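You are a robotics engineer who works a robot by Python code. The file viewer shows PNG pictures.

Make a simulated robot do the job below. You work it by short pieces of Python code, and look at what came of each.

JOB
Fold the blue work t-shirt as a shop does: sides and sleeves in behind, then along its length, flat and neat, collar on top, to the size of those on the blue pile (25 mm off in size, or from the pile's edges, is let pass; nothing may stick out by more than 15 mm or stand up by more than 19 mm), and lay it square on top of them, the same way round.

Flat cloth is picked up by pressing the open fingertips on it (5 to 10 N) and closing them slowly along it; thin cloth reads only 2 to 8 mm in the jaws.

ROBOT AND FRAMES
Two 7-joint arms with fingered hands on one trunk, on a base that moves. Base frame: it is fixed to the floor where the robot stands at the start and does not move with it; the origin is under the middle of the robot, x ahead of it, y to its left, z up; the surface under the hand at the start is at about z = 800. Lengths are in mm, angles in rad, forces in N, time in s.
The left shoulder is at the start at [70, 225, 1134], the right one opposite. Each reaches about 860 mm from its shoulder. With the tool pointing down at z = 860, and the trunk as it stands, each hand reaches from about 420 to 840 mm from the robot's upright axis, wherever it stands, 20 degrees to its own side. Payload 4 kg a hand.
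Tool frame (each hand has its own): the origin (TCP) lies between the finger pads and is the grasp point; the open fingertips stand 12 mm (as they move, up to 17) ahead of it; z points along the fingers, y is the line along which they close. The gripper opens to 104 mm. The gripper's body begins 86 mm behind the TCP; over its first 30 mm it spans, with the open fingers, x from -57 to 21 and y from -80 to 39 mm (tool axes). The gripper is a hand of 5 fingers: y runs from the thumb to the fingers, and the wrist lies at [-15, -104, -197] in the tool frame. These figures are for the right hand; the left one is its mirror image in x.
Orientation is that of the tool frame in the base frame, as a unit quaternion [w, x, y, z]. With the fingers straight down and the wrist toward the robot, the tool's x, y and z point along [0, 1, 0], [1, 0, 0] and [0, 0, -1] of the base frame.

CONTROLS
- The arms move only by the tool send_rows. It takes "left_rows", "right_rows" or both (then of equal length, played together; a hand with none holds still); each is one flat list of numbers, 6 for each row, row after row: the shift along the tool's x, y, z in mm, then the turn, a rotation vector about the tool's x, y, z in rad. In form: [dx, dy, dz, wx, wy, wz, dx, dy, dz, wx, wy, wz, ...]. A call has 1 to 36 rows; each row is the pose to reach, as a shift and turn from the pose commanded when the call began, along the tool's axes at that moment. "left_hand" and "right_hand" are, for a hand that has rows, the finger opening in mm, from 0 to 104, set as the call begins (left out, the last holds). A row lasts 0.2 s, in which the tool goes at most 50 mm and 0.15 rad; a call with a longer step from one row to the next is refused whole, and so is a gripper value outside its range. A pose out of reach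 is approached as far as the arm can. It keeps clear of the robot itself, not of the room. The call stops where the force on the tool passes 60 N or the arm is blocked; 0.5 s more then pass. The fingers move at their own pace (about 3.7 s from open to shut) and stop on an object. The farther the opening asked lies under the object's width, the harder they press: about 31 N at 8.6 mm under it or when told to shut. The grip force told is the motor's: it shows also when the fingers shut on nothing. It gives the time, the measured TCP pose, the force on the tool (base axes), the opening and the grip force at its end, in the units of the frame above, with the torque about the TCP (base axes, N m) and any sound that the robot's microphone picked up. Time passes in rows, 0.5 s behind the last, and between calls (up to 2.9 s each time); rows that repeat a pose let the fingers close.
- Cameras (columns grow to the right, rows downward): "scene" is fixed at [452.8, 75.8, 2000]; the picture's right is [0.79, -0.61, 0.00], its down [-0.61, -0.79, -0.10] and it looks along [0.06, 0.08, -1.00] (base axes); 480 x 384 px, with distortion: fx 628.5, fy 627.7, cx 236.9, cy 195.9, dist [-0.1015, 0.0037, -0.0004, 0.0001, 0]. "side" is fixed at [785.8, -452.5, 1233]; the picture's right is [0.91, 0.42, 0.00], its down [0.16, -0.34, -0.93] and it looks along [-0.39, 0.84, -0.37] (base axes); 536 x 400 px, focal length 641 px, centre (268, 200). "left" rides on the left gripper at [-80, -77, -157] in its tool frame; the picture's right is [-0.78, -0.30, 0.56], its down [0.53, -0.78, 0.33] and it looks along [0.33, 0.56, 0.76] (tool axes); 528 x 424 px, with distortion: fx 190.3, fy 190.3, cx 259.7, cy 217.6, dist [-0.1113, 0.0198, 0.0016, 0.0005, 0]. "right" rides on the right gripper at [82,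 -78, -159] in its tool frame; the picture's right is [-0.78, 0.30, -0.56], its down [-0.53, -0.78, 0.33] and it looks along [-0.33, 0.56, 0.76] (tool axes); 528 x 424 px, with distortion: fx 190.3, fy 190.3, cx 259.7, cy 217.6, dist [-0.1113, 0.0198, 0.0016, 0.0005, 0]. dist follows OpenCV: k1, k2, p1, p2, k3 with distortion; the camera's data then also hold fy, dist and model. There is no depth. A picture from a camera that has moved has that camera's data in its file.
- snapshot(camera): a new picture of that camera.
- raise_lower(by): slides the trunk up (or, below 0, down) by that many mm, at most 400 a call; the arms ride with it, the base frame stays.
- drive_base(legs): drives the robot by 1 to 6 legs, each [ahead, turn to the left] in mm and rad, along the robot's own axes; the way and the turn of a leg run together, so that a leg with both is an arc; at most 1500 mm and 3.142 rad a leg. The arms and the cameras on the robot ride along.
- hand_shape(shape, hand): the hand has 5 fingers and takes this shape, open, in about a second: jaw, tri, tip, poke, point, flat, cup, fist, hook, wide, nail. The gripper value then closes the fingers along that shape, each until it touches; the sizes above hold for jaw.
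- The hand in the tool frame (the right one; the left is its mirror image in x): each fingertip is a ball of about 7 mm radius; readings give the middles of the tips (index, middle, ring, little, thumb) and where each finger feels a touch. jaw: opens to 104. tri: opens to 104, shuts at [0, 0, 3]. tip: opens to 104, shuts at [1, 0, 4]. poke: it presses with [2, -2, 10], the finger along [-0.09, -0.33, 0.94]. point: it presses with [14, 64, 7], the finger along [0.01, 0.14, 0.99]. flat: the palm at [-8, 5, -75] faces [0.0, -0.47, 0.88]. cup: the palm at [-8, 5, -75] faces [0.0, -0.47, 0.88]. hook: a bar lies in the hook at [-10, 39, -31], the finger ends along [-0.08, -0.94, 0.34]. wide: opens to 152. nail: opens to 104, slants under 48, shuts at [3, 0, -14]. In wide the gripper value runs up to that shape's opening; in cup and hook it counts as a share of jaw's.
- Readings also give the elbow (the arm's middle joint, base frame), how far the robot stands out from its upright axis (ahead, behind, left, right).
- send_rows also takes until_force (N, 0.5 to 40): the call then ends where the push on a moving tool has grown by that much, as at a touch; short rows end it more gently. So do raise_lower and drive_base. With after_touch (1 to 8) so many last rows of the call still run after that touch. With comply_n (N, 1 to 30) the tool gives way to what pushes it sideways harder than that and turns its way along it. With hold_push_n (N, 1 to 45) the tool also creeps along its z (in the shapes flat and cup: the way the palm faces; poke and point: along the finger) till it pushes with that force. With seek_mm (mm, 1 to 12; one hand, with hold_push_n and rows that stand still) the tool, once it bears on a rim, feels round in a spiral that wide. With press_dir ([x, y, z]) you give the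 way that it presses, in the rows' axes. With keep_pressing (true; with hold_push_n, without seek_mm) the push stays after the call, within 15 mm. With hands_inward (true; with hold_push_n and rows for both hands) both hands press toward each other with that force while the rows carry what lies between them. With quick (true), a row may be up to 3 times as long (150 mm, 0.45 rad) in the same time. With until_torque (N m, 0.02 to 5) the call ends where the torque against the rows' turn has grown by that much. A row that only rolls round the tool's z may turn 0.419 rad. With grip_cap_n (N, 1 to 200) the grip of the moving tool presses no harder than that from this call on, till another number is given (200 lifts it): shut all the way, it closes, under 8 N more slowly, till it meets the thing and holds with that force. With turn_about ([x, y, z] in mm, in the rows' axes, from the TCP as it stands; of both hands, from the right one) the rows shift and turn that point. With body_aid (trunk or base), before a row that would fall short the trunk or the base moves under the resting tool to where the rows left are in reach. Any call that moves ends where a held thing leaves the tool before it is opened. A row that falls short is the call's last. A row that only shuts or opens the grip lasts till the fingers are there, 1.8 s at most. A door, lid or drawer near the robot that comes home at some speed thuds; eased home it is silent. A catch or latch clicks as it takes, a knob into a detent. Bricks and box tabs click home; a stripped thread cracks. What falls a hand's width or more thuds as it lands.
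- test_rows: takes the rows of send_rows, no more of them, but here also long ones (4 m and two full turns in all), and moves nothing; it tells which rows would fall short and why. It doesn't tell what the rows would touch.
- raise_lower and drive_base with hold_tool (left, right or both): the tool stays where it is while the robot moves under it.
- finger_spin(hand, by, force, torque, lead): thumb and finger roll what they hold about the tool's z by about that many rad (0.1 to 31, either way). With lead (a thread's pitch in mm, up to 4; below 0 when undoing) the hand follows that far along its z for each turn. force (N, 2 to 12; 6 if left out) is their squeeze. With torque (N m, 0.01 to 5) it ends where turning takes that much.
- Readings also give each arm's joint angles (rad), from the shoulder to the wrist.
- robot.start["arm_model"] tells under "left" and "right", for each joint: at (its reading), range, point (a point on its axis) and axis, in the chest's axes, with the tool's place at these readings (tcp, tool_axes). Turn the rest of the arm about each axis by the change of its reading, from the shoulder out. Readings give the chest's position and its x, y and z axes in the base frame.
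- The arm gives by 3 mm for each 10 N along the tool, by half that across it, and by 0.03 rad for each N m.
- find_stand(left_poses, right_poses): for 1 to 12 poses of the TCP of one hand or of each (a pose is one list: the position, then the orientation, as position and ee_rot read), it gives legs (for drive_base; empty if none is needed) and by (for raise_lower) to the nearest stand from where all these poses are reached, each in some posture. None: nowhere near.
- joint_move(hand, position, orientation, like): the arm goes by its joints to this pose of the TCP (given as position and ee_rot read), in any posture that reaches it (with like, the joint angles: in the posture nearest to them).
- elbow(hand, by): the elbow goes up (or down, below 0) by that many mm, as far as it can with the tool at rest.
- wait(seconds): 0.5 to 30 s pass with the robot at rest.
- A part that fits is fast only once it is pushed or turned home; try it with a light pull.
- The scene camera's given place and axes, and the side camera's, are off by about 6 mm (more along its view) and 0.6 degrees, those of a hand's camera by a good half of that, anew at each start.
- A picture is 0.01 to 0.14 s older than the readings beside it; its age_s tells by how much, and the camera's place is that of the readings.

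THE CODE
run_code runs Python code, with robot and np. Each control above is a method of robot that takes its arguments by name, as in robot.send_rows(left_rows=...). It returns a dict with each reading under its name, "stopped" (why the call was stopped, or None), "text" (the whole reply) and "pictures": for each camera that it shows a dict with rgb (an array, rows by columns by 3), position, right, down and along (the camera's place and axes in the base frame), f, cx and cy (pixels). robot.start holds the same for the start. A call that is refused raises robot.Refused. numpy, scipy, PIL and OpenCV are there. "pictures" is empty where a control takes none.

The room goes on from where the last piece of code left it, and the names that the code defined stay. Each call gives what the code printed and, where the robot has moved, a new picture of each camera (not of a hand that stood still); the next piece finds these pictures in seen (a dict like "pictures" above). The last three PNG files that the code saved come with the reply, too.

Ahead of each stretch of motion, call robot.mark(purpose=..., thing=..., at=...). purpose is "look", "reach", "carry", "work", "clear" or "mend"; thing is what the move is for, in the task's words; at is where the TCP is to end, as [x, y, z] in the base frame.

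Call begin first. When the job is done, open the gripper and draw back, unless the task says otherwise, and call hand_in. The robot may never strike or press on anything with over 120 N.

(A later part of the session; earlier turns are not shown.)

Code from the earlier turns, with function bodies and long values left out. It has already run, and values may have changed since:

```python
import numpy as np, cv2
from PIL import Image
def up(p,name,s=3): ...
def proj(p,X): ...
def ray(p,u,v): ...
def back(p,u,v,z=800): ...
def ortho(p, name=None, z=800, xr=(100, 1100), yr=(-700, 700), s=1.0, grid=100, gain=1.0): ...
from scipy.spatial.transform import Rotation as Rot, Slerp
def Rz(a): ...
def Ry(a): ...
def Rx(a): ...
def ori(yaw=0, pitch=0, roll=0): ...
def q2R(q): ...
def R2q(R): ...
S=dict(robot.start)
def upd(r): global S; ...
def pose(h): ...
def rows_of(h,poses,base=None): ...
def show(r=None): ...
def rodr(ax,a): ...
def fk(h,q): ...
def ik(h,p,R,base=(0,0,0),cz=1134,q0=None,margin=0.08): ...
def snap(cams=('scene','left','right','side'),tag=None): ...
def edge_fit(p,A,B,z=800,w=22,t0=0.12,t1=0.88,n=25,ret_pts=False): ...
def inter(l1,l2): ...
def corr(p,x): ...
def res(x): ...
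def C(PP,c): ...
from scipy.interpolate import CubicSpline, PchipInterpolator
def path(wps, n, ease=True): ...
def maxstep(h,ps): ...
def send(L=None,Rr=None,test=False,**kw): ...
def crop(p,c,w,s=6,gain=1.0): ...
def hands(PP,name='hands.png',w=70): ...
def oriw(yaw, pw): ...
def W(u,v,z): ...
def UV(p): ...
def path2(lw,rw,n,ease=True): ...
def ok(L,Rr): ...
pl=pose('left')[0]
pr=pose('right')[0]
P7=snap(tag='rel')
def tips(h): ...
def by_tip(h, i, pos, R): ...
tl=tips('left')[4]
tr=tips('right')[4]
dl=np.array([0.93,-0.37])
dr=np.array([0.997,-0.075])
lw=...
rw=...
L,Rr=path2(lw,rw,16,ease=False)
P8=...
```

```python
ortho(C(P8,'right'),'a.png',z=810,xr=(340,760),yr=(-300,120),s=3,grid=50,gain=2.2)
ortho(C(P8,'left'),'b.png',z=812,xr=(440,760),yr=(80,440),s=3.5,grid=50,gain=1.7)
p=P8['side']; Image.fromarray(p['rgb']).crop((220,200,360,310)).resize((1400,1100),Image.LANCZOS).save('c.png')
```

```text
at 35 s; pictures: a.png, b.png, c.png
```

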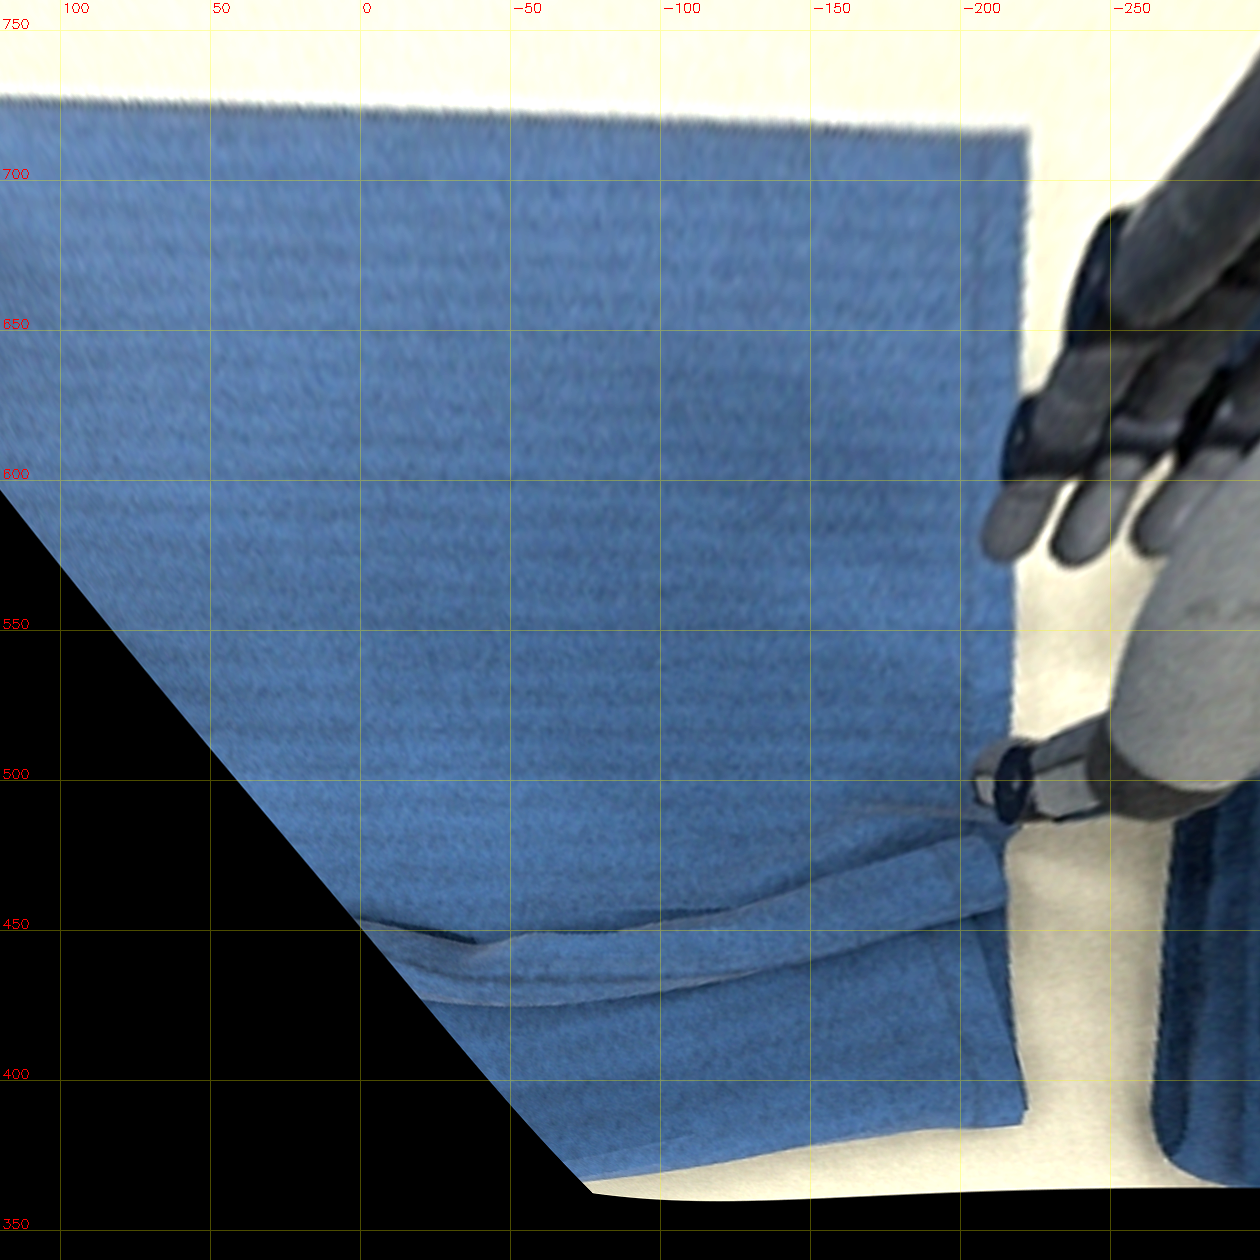

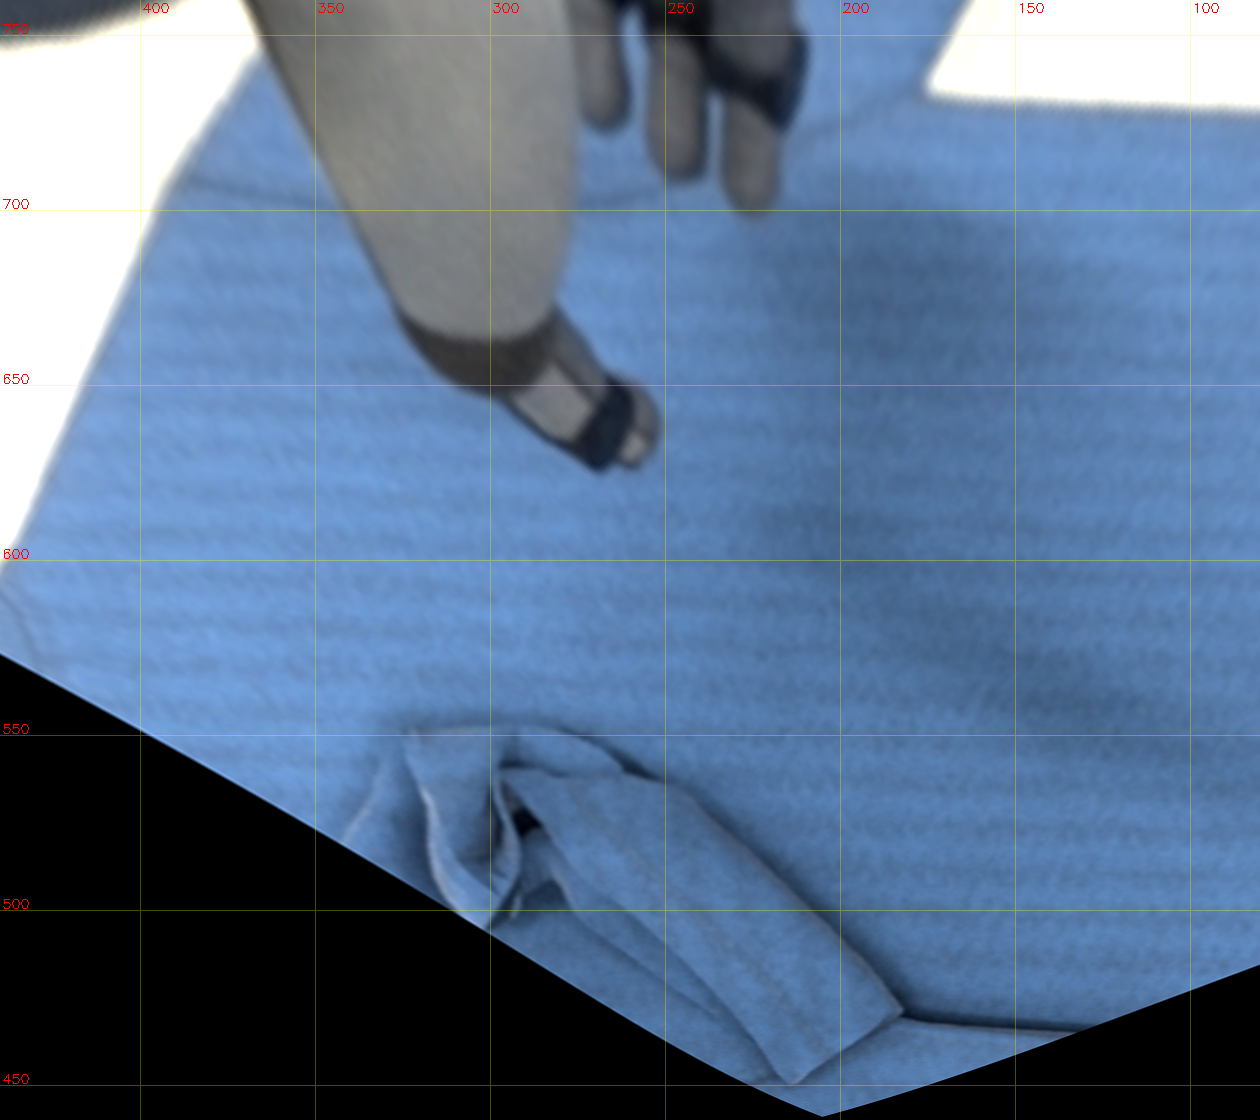

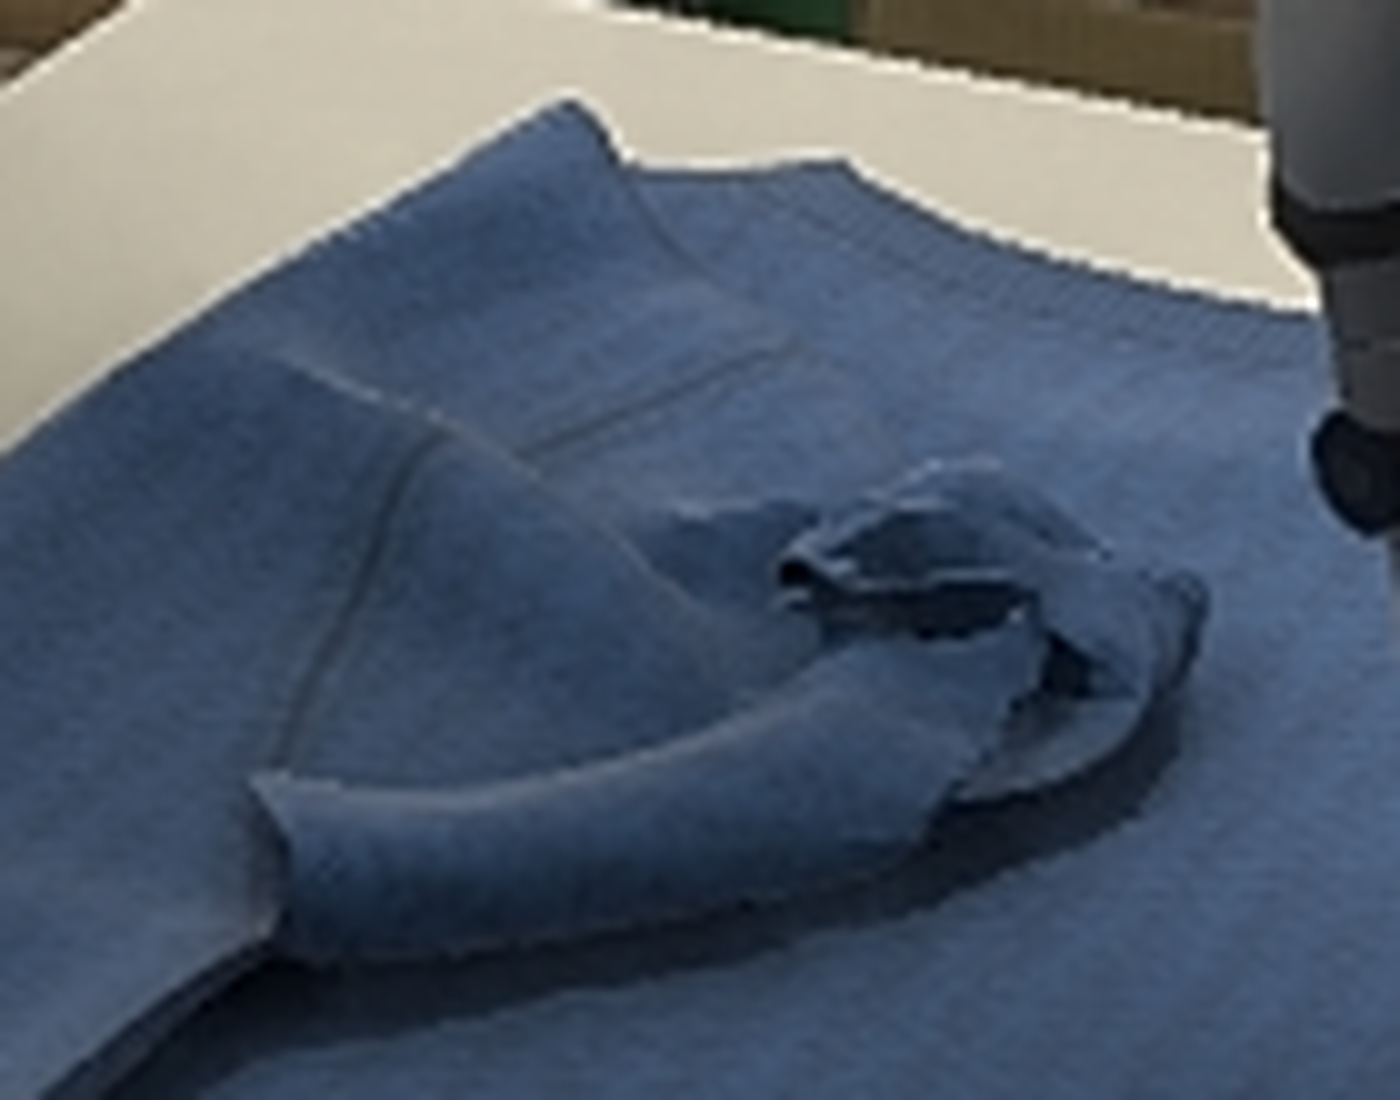

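```python
def tri(obs):
    A=np.zeros((3,3)); b=np.zeros(3); rs=[]
    for p,(u,v) in obs:
        d=ray(p,u,v); M=np.eye(3)-np.outer(d,d); A+=M; b+=M@p['position']; rs.append((M,p['position']))
    X=np.linalg.solve(A,b); return np.round(X,1),[round(float(np.linalg.norm(M@(X-c))),1) for M,c in rs]
def opx(p,x,y,z): return tuple(proj(p,[x,y,z]))
sd=C(P8,'side'); lf=C(P8,'left'); sc=C(P8,'scene'); rt=C(P8,'right')
cs=lambda a,b:(220+a/10-.5,200+b/10-.5)
print('tip',tri([(sd,cs(783,570)),(lf,opx(lf,495,302,812))]),tri([(sd,cs(783,570)),(sc,opx(sc,494,303,803))]))
print('lower corner',tri([(sd,cs(250,775)),(lf,opx(lf,451,213,812))]),tri([(sd,cs(250,775)),(sc,opx(sc,453,209,803))]))
print('armpit',tri([(sd,cs(275,940)),(lf,opx(lf,470,182,812))]),tri([(sd,cs(275,940)),(sc,opx(sc,468,186,803))]))
print('far armpit',tri([(sd,(1399/3-.5,1086/3-.5)),(lf,opx(lf,732,175,812))]),tri([(sd,(1399/3-.5,1086/3-.5)),(sc,opx(sc,743,177,803))]))
print('strip bend',tri([(sd,cs(1035,610)),(lf,opx(lf,540,296,812))]))
print('hem corner',tri([(rt,opx(rt,717,-223,810)),(sc,opx(sc,726,-226,803))]))
print('tail edge y-100', back(sc,*opx(sc,428,-100,803),812), back(rt,*opx(rt,430,-100,810),812))
```

```text
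tip (array([494.6, 296.8, 821.9]), [0.8, 0.8]) (array([493.1, 299.7, 820.2]), [0.4, 0.4])
lower corner (array([452.8, 212.4, 821.7]), [0.5, 0.5]) (array([453.8, 207.1, 824.6]), [1.0, 1.0])
armpit (array([470.6, 182.5, 817.2]), [0.1, 0.1]) (array([468.4, 185.3, 815.1]), [0.7, 0.7])
far armpit (array([743.1, 173.7, 802.4]), [0.2, 0.2]) (array([743.3, 177.2, 800.3]), [0.4, 0.4])
strip bend (array([535.6, 287.4, 829.3]), [1.3, 1.3])
hem corner (array([ 725.7, -226.1,  804.3]), [0.4, 0.4])
tail edge y-100 [428.15683261 -98.66398251 812.        ] [ 429.87482079 -100.02319398  812.        ]
at 35 s; pictures: none, as the robot has not moved
```

```python
robot.mark(purpose='mend',thing='turned-back sleeve tip and hem edge of the blue work t-shirt',at=[503,304,824])
L=path([pose('left'),((560,280,880),oriw(-60,18)),((503,304,856),oriw(-90,25))],11)
Rr=path([pose('right'),((475,-186,862),ori(4,4)),((450,-182,838),ori(12,0))],11)
if ok(L,Rr):
    r=send(L,Rr,left_hand=32,right_hand=4)
    P9=snap(tag='mend1'); hands(P9); 
    p=P9['side']; Image.fromarray(p['rgb']).crop((220,180,380,310)).resize((1280,1040),Image.LANCZOS).save('c.png')
    print(tips('left'),tips('right'))
    ortho(C(P9,'left'),'b.png',z=820,xr=(400,620),yr=(170,400),s=4.5,grid=50,gain=1.7)
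```

```text
['every row is in reach'] [(np.float64(16.1), 0.135), (np.float64(7.1), 0.037)]
stopped: None t 37.7 base [2.7, 0.9, 0.0] chest [-0.0, 0.2, 1284.0]
left [502.4, 304.2, 855.5] ypr [-90.1   0.1  25.4] F [0.9, 0.3, 0.3] w 32.2 gf 0.0 elbow [166.0, 516.0, 1160.0]
right [449.9, -181.5, 838.4] ypr [11.9  0.1  0.1] F [-0.9, 0.6, 1.1] w 3.2 gf 0.0 elbow [208.0, -479.0, 1124.0]
[[499.  281.4 849.5]
 [514.6 281.2 856.3]
 [527.7 280.9 867.8]
 [536.1 278.6 885. ]
 [504.7 328.6 853.5]] [[ 457.3 -173.8  834.2]
 [ 461.1 -190.3  834.3]
 [ 465.7 -206.1  838.3]
 [ 470.4 -220.9  850.2]
 [ 440.1 -183.9  835.3]]
at 38 s; pictures: scene, right, left, side, hands.png, c.png, b.png
```

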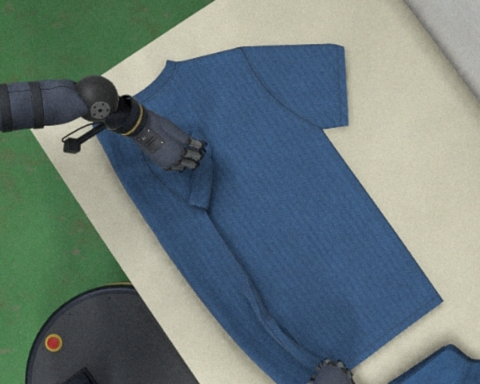

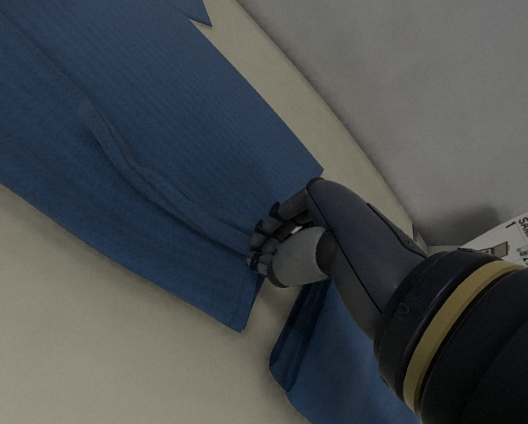

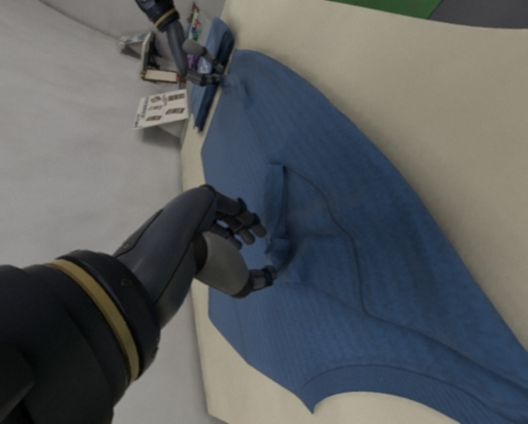

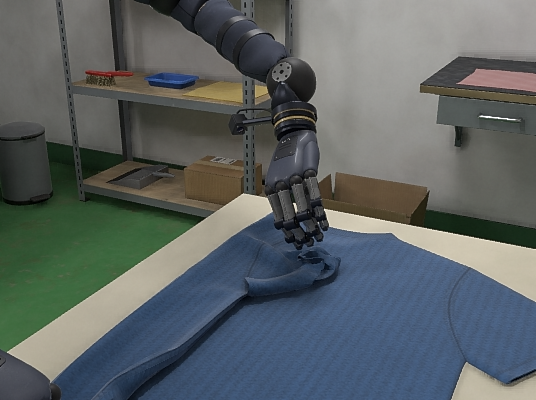

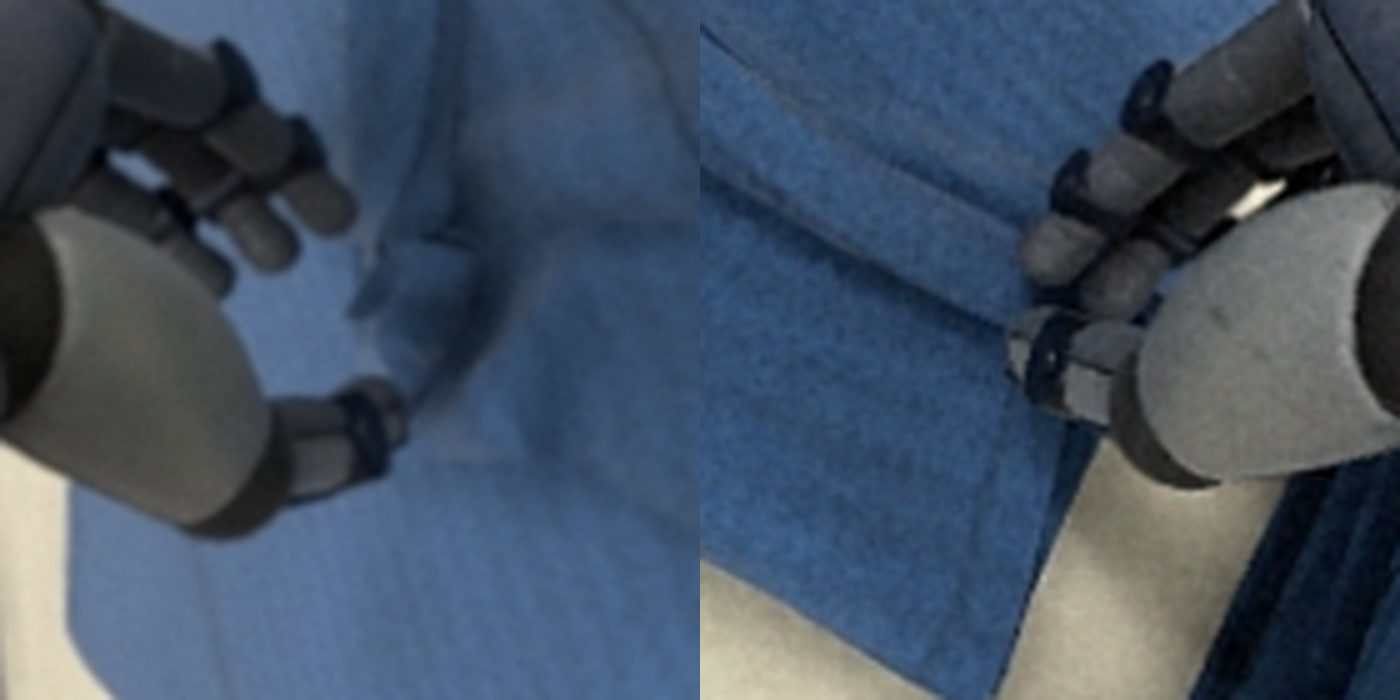

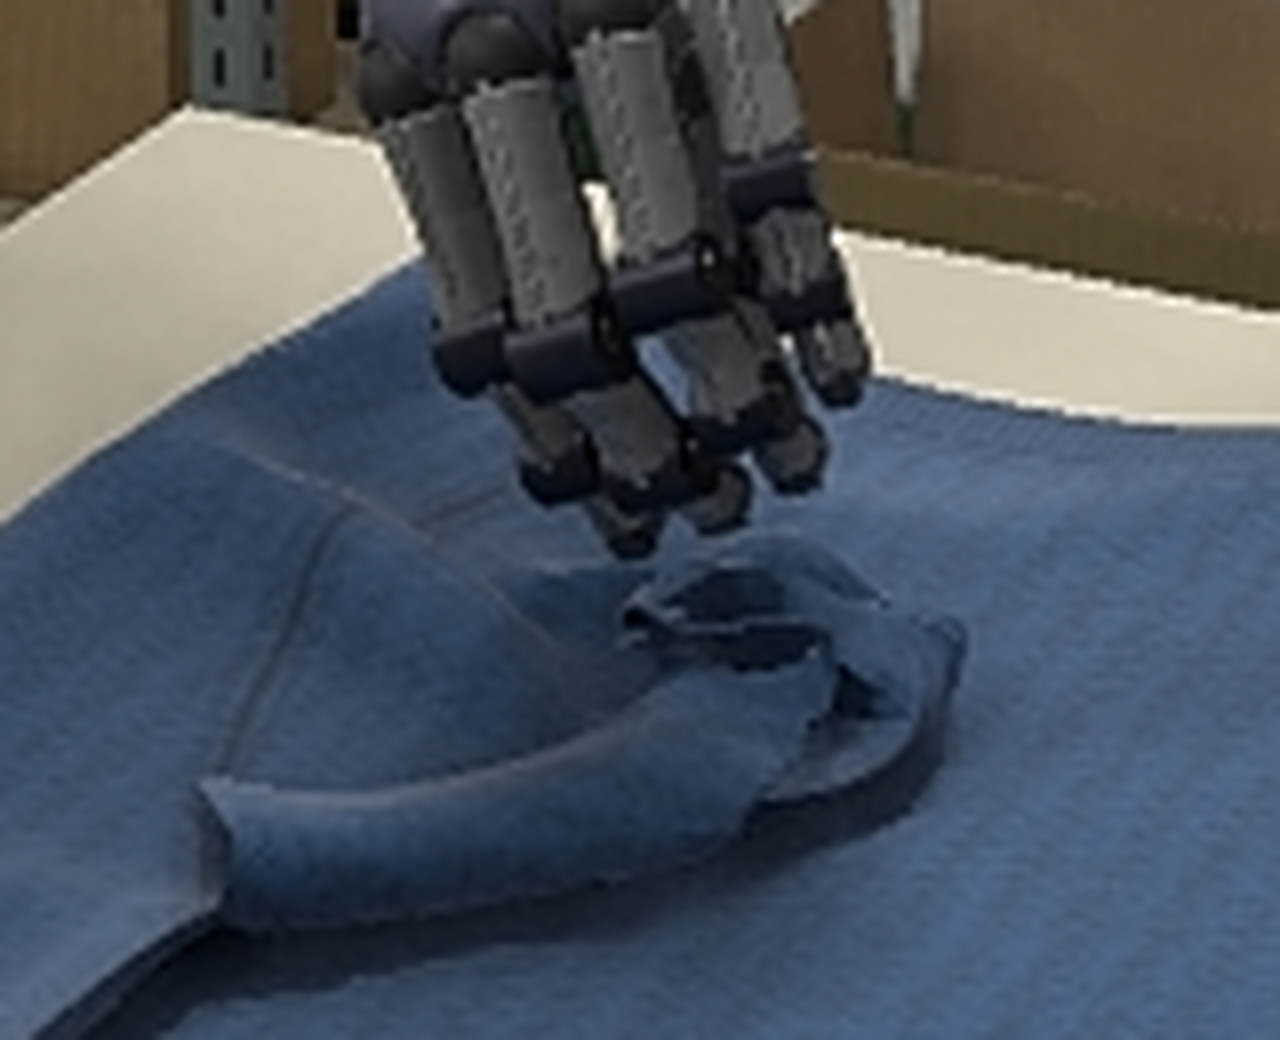

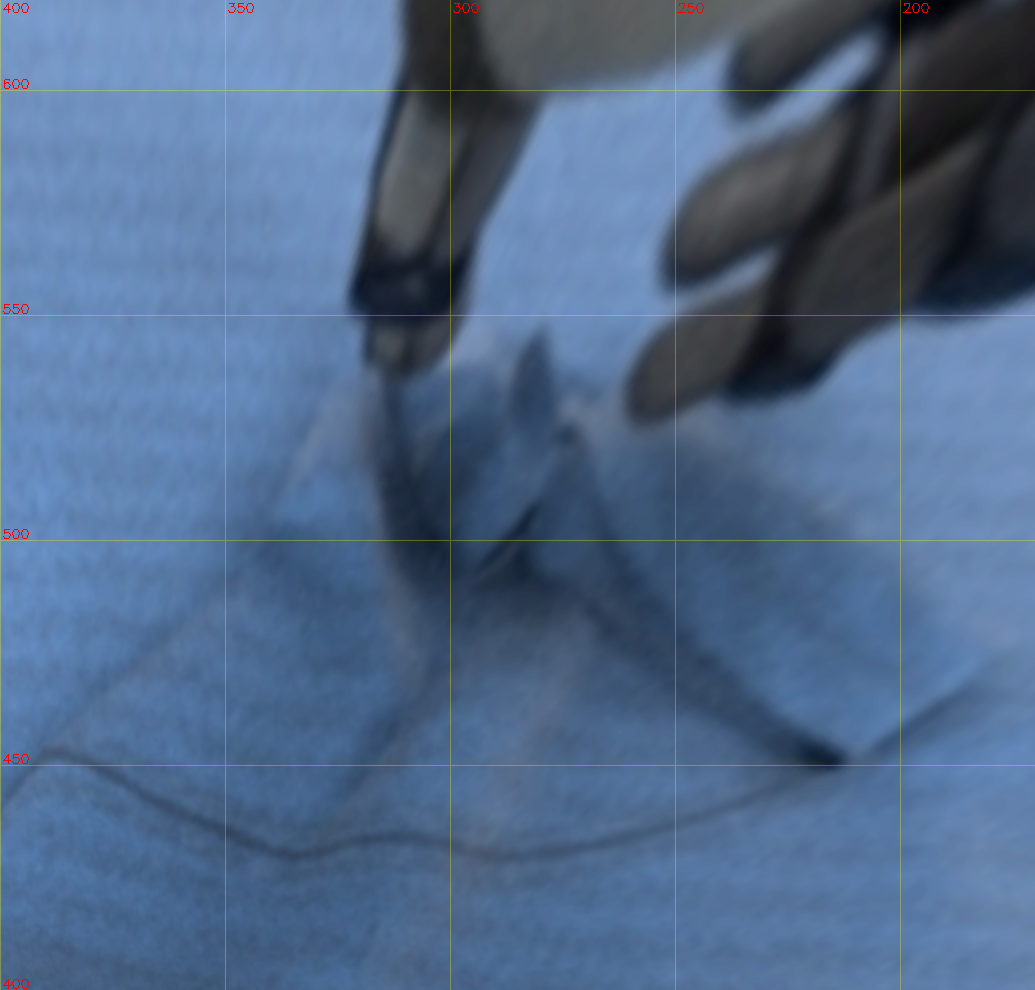

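```python
L=path([pose('left'),((502,300,824),oriw(-90,25))],4)
r=send(L,None)
r=upd(robot.send_rows(left_rows=[0]*6*2,left_hand=0)); show(r); print(r['left_fingertips'])
Pa=snap(('left','right','side'))
L=path([pose('left'),((518,300,858),oriw(-90,10)),((560,300,868),oriw(-90,-8))],8)
r=send(L,None)
P10=snap(tag='mend2'); 
Image.fromarray(np.hstack([crop(Pa['left'],(265,260),70,5,1.5),crop(P10['left'],(275,260),70,5,1.5)])).save('a.png')
p=P10['side']; Image.fromarray(p['rgb']).crop((220,180,400,320)).resize((1260,980),Image.LANCZOS).save('c.png')
```

```text
stopped: None t 38.8 base [2.7, 0.9, 0.0] chest [0.2, 0.2, 1284.0]
left [503.0, 300.0, 823.8] ypr [-90.1  -0.2  25. ] F [-0.2, 1.3, 1.0] w 32.2 gf 0.0 elbow [171.0, 506.0, 1141.0]
right [450.2, -181.1, 838.6] ypr [11.9  0.1  0.1] F [-0.8, 0.4, 1.2] w 3.2 gf 0.0 elbow [208.0, -479.0, 1124.0]
stopped: None t 41.3 base [2.7, 0.9, 0.0] chest [0.2, 0.1, 1284.0]
left [503.0, 299.7, 824.0] ypr [-90.1  -0.2  25. ] F [0.0, 1.1, 0.9] w 0.0 gf 31.0 elbow [171.0, 506.0, 1142.0]
right [450.2, -181.2, 838.6] ypr [11.9  0.1  0.1] F [-0.8, 0.4, 1.2] w 3.2 gf 0.1 elbow [208.0, -479.0, 1124.0]
[[-7.0, 3.7, 3.7], [12.1, 0.5, 4.1], [27.6, -1.4, -0.1], [43.2, 1.3, -12.4], [-0.7, -8.2, 3.2]]
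stopped: None t 43.4 base [2.7, 0.9, 0.0] chest [0.4, 0.0, 1284.0]
left [560.3, 300.0, 867.7] ypr [-89.6   0.1  -8.3] F [-0.2, -1.0, 0.1] w 0.0 gf 31.1 elbow [304.0, 414.0, 1146.0]
right [450.3, -181.2, 838.4] ypr [11.9  0.1  0.1] F [-1.1, 0.4, 1.1] w 3.2 gf 0.1 elbow [208.0, -479.0, 1124.0]
at 44 s; pictures: scene, left, side, a.png, c.png
```

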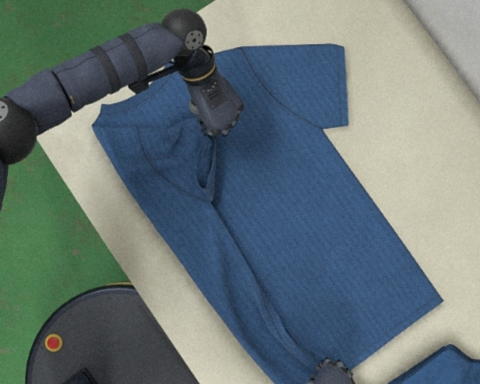

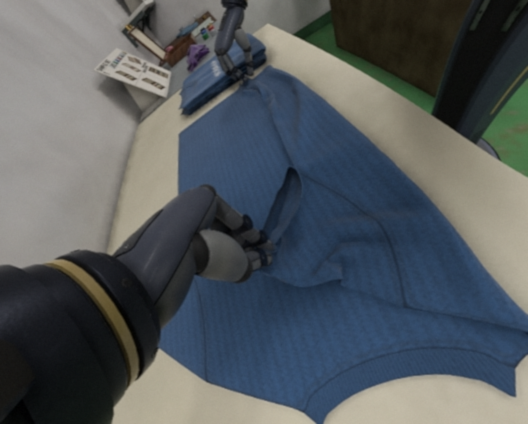

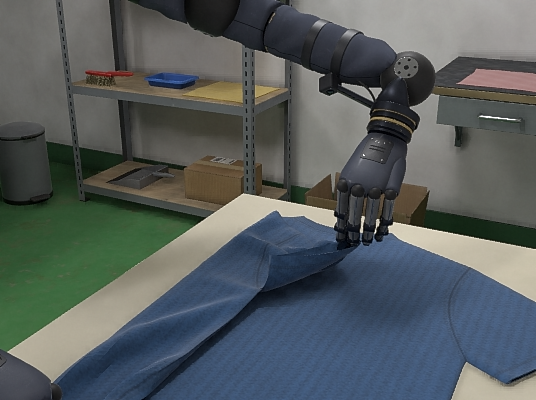

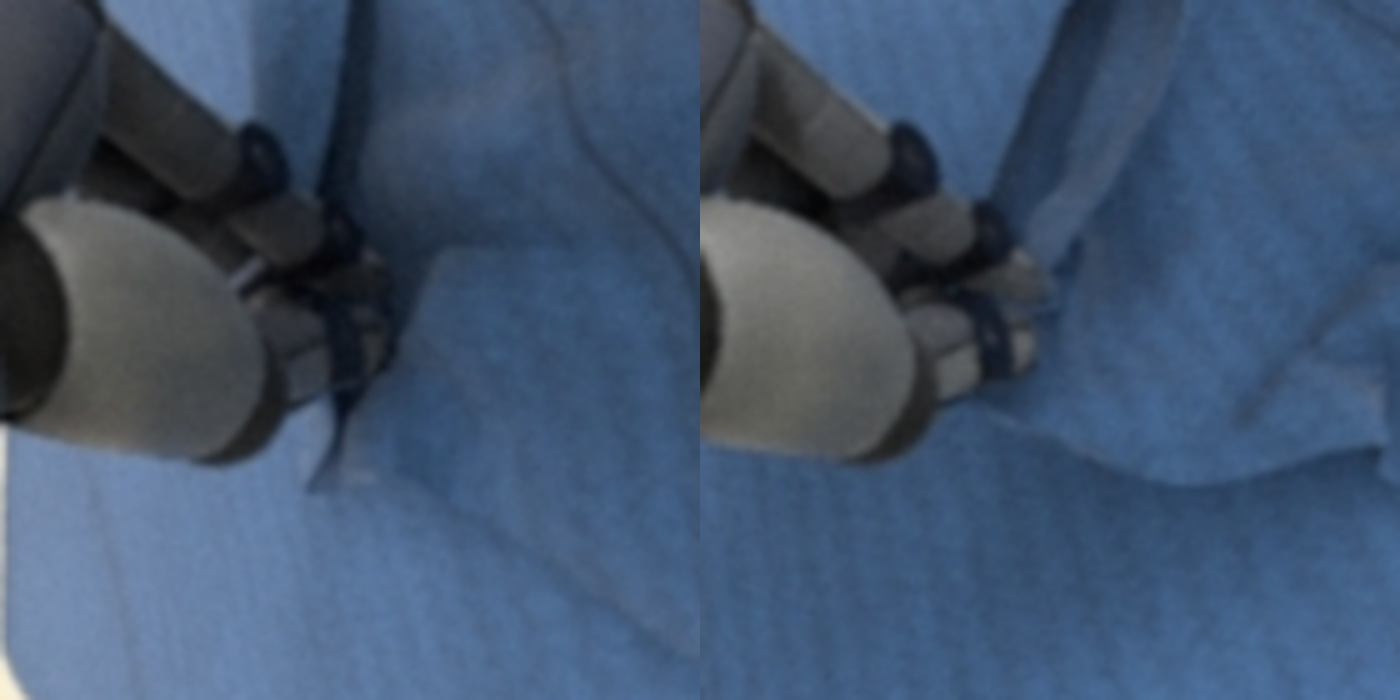

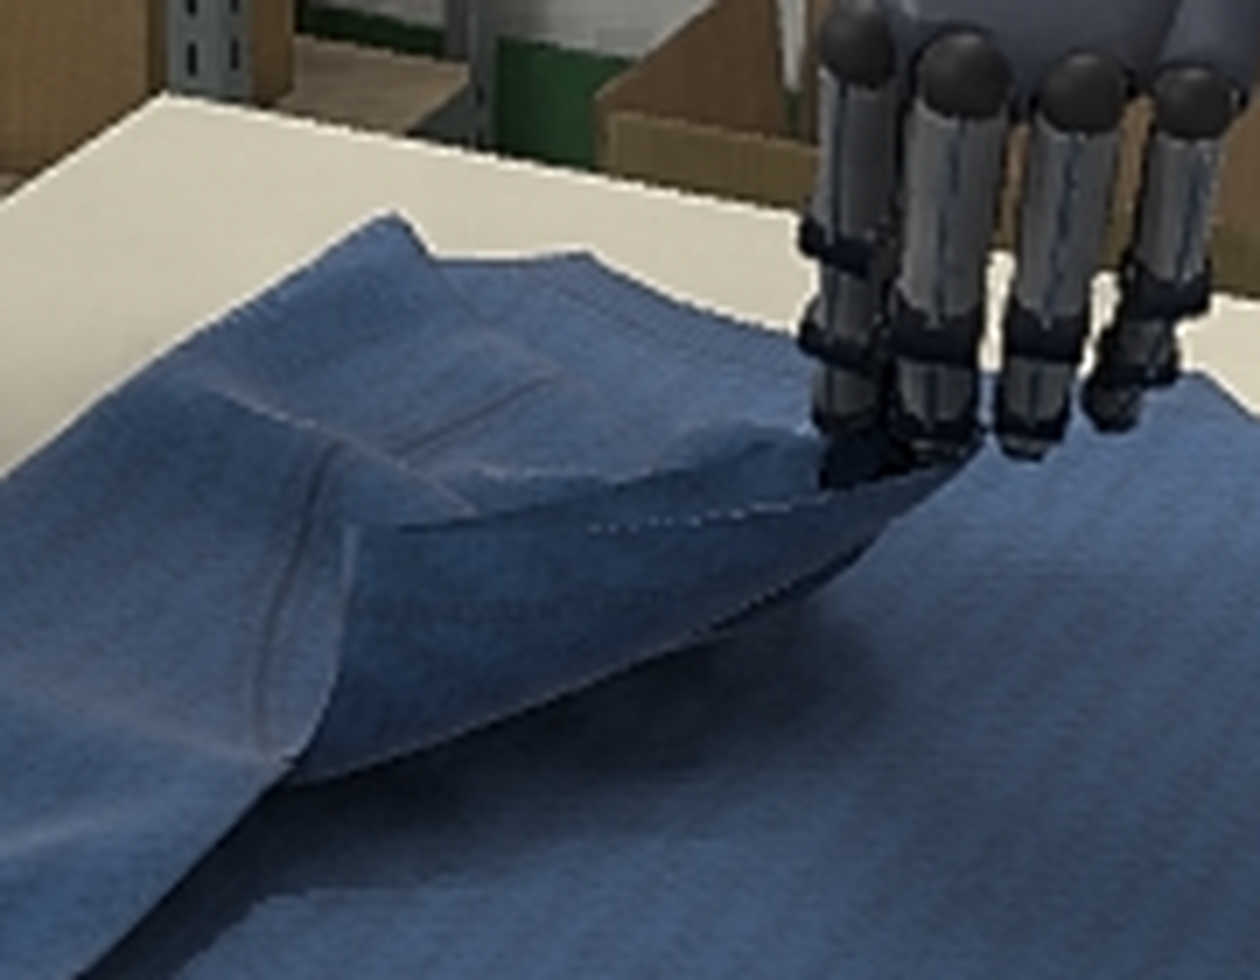

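```python
L=path([pose('left'),((585,301,853),oriw(-90,-19)),((598,301,834),oriw(-90,-28))],7)
if ok(L,None):
    r=send(L,None)
    P11=snap(tag='mend3')
    up(P11['left'],'a.png',2)
    p=P11['side']; Image.fromarray(p['rgb']).crop((220,180,420,330)).resize((1200,900),Image.LANCZOS).save('c.png')
    ortho(C(P11,'scene'),'o1.png',z=806,xr=(300,900),yr=(-300,550),s=1.5);
```

```text
['left hand would fall short: row 3, 4, 5, 6, 7 (row 3: the arm is stretched; short by 6.0 mm and 0.035 rad; no clear posture reaches the last pose from here; it does with the base 100.0 mm ahead and 0.0 to the left and the trunk moved by -150.0; with body_aid the robot looks for a place from which the rows are in reach)'] [(np.float64(8.9), 0.061)]
at 44 s; pictures: scene, side
```

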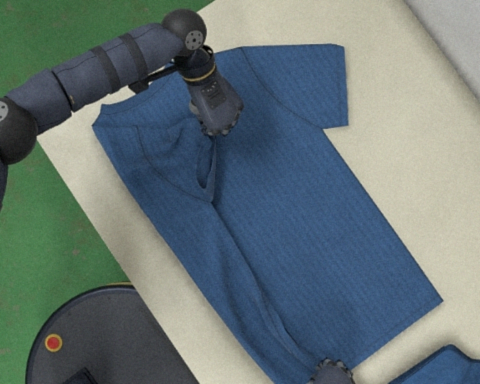

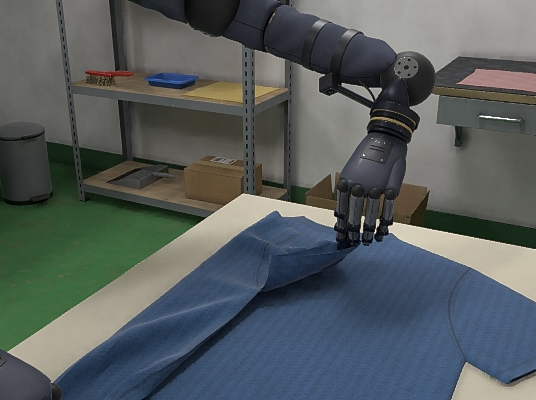

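```python
L=path([pose('left'),((585,301,853),oriw(-72,-13)),((598,301,830),oriw(-60,-17))],7)
if ok(L,None):
    r=send(L,None)
    P11=snap(tag='mend3')
    up(P11['left'],'a.png',2)
    p=P11['side']; Image.fromarray(p['rgb']).crop((220,180,420,330)).resize((1200,900),Image.LANCZOS).save('c.png')
    ortho(C(P11,'scene'),'o1.png',z=806,xr=(300,900),yr=(-300,550),s=1.5);
```

```text
['every row is in reach'] [(np.float64(9.7), 0.096)]
stopped: None t 45.6 base [2.7, 0.9, 0.0] chest [0.1, 0.2, 1284.0]
left [597.3, 301.0, 829.8] ypr [-61.2  -8.3 -14.9] F [-0.9, -2.2, 0.1] w 0.0 gf 31.0 elbow [329.0, 373.0, 1141.0]
right [450.1, -181.1, 838.6] ypr [11.9  0.1  0.1] F [-1.1, 0.4, 1.0] w 3.2 gf 0.0 elbow [208.0, -479.0, 1124.0]
at 46 s; pictures: scene, left, side, a.png, c.png, o1.png
```

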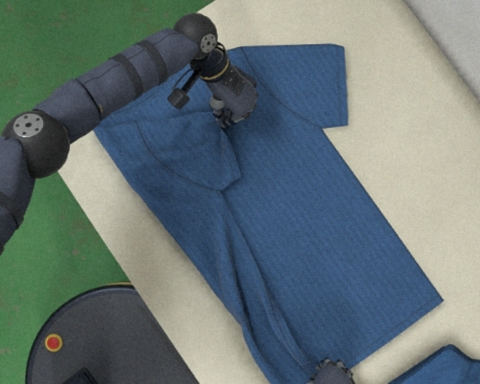

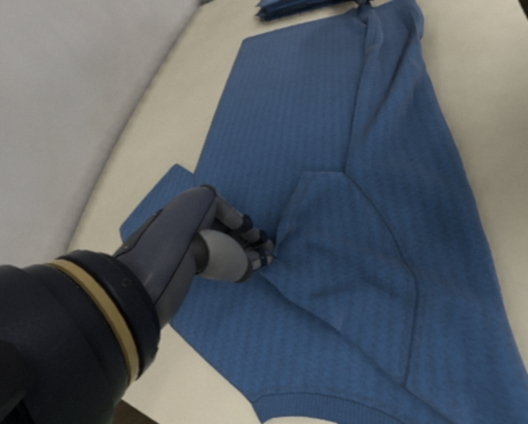

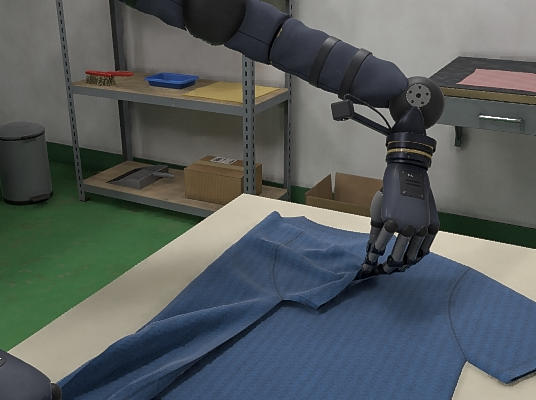

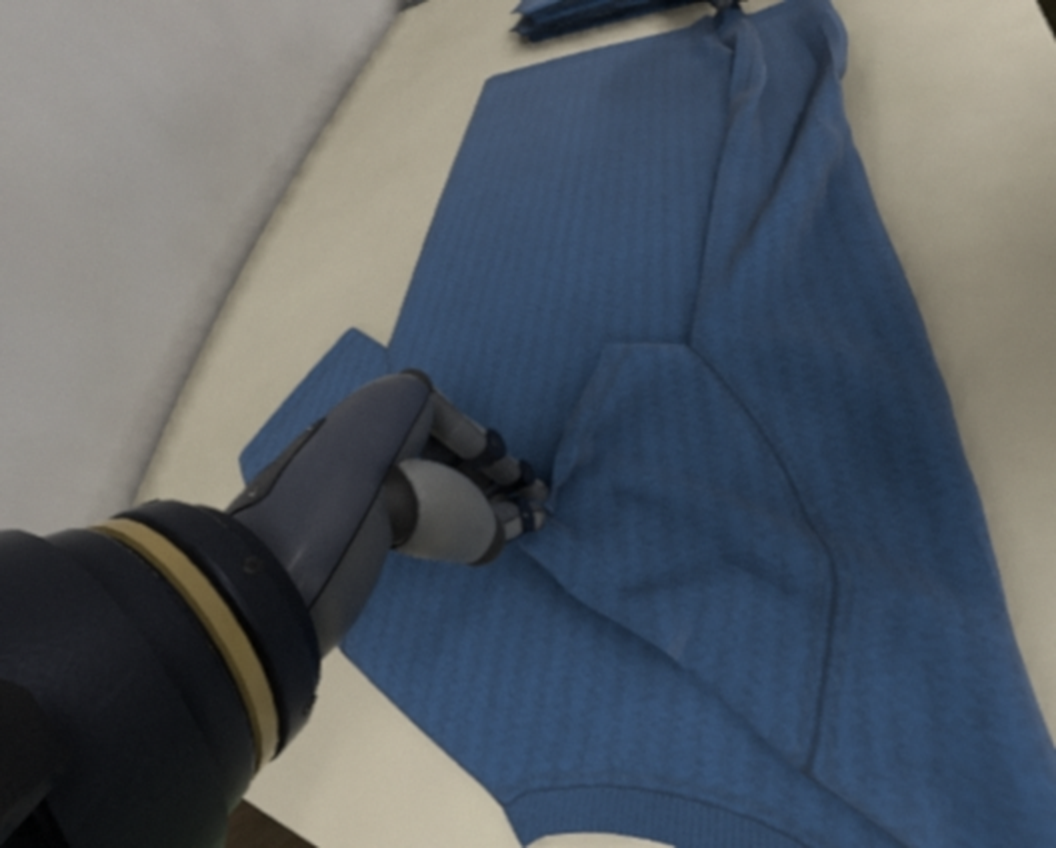

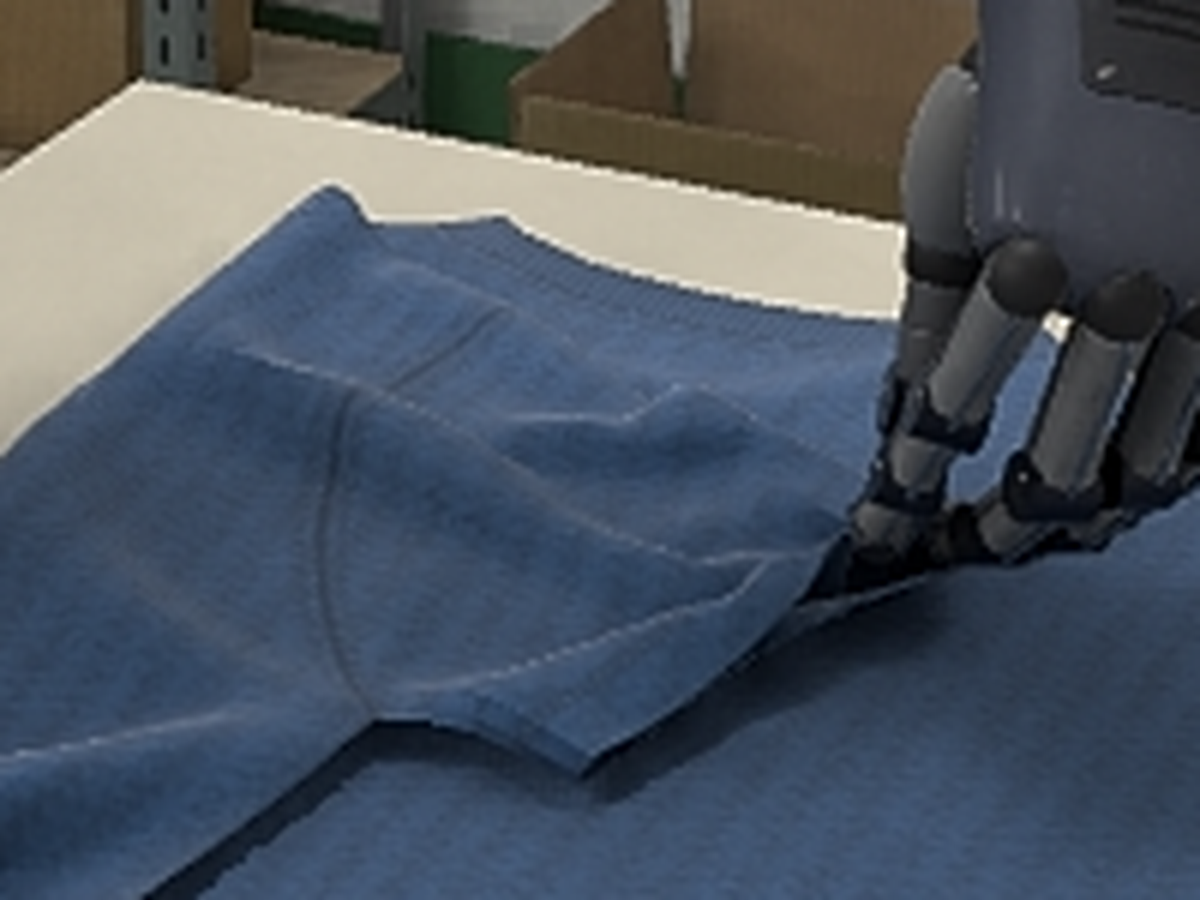

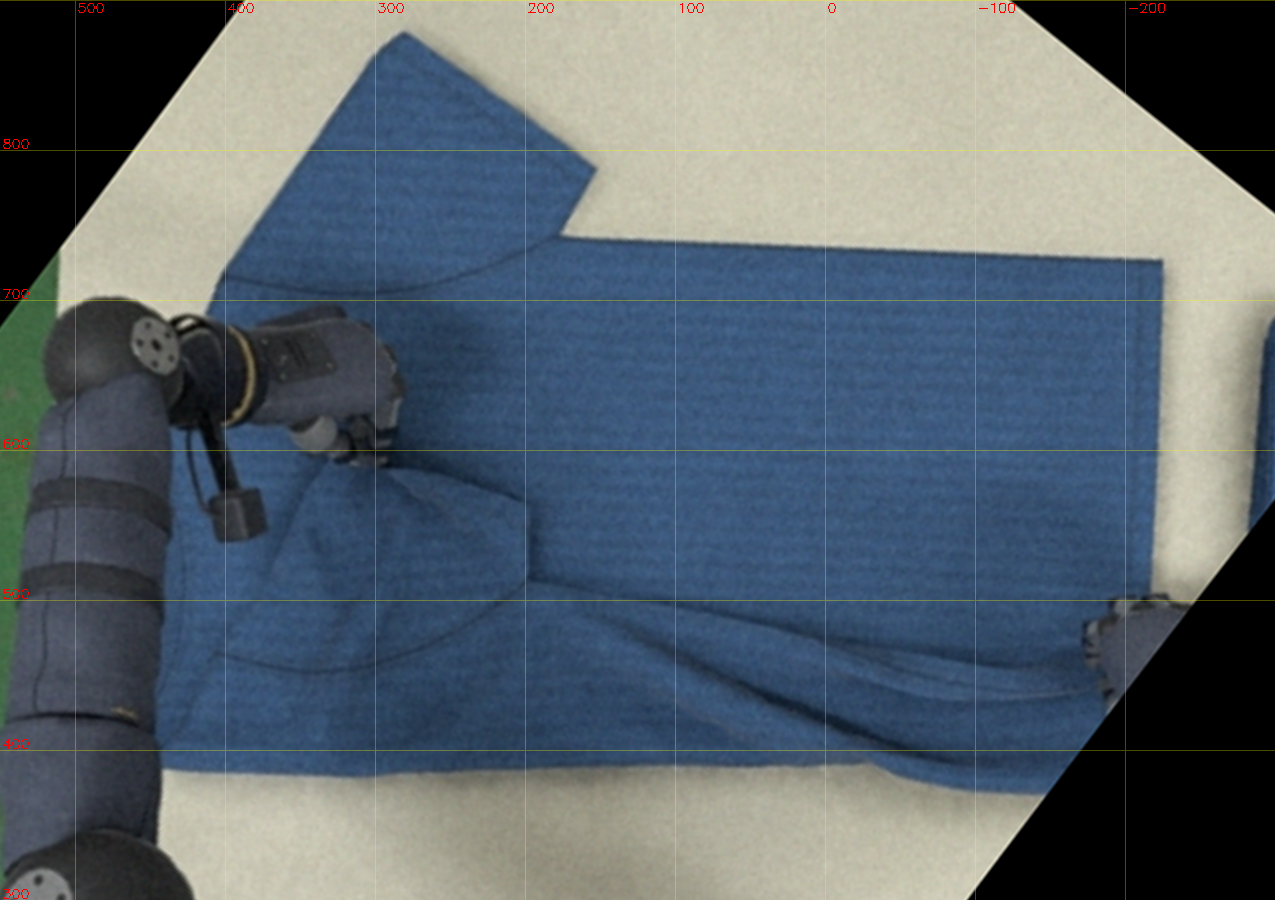

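```python
ortho(C(P11,'right'),'a.png',z=812,xr=(340,560),yr=(-260,20),s=4.5,grid=50,gain=2.2)
ortho(C(P11,'left'),'b.png',z=810,xr=(340,760),yr=(-260,480),s=1.8,grid=50,gain=1.6);
```

```text
at 46 s; pictures: a.png, b.png
```

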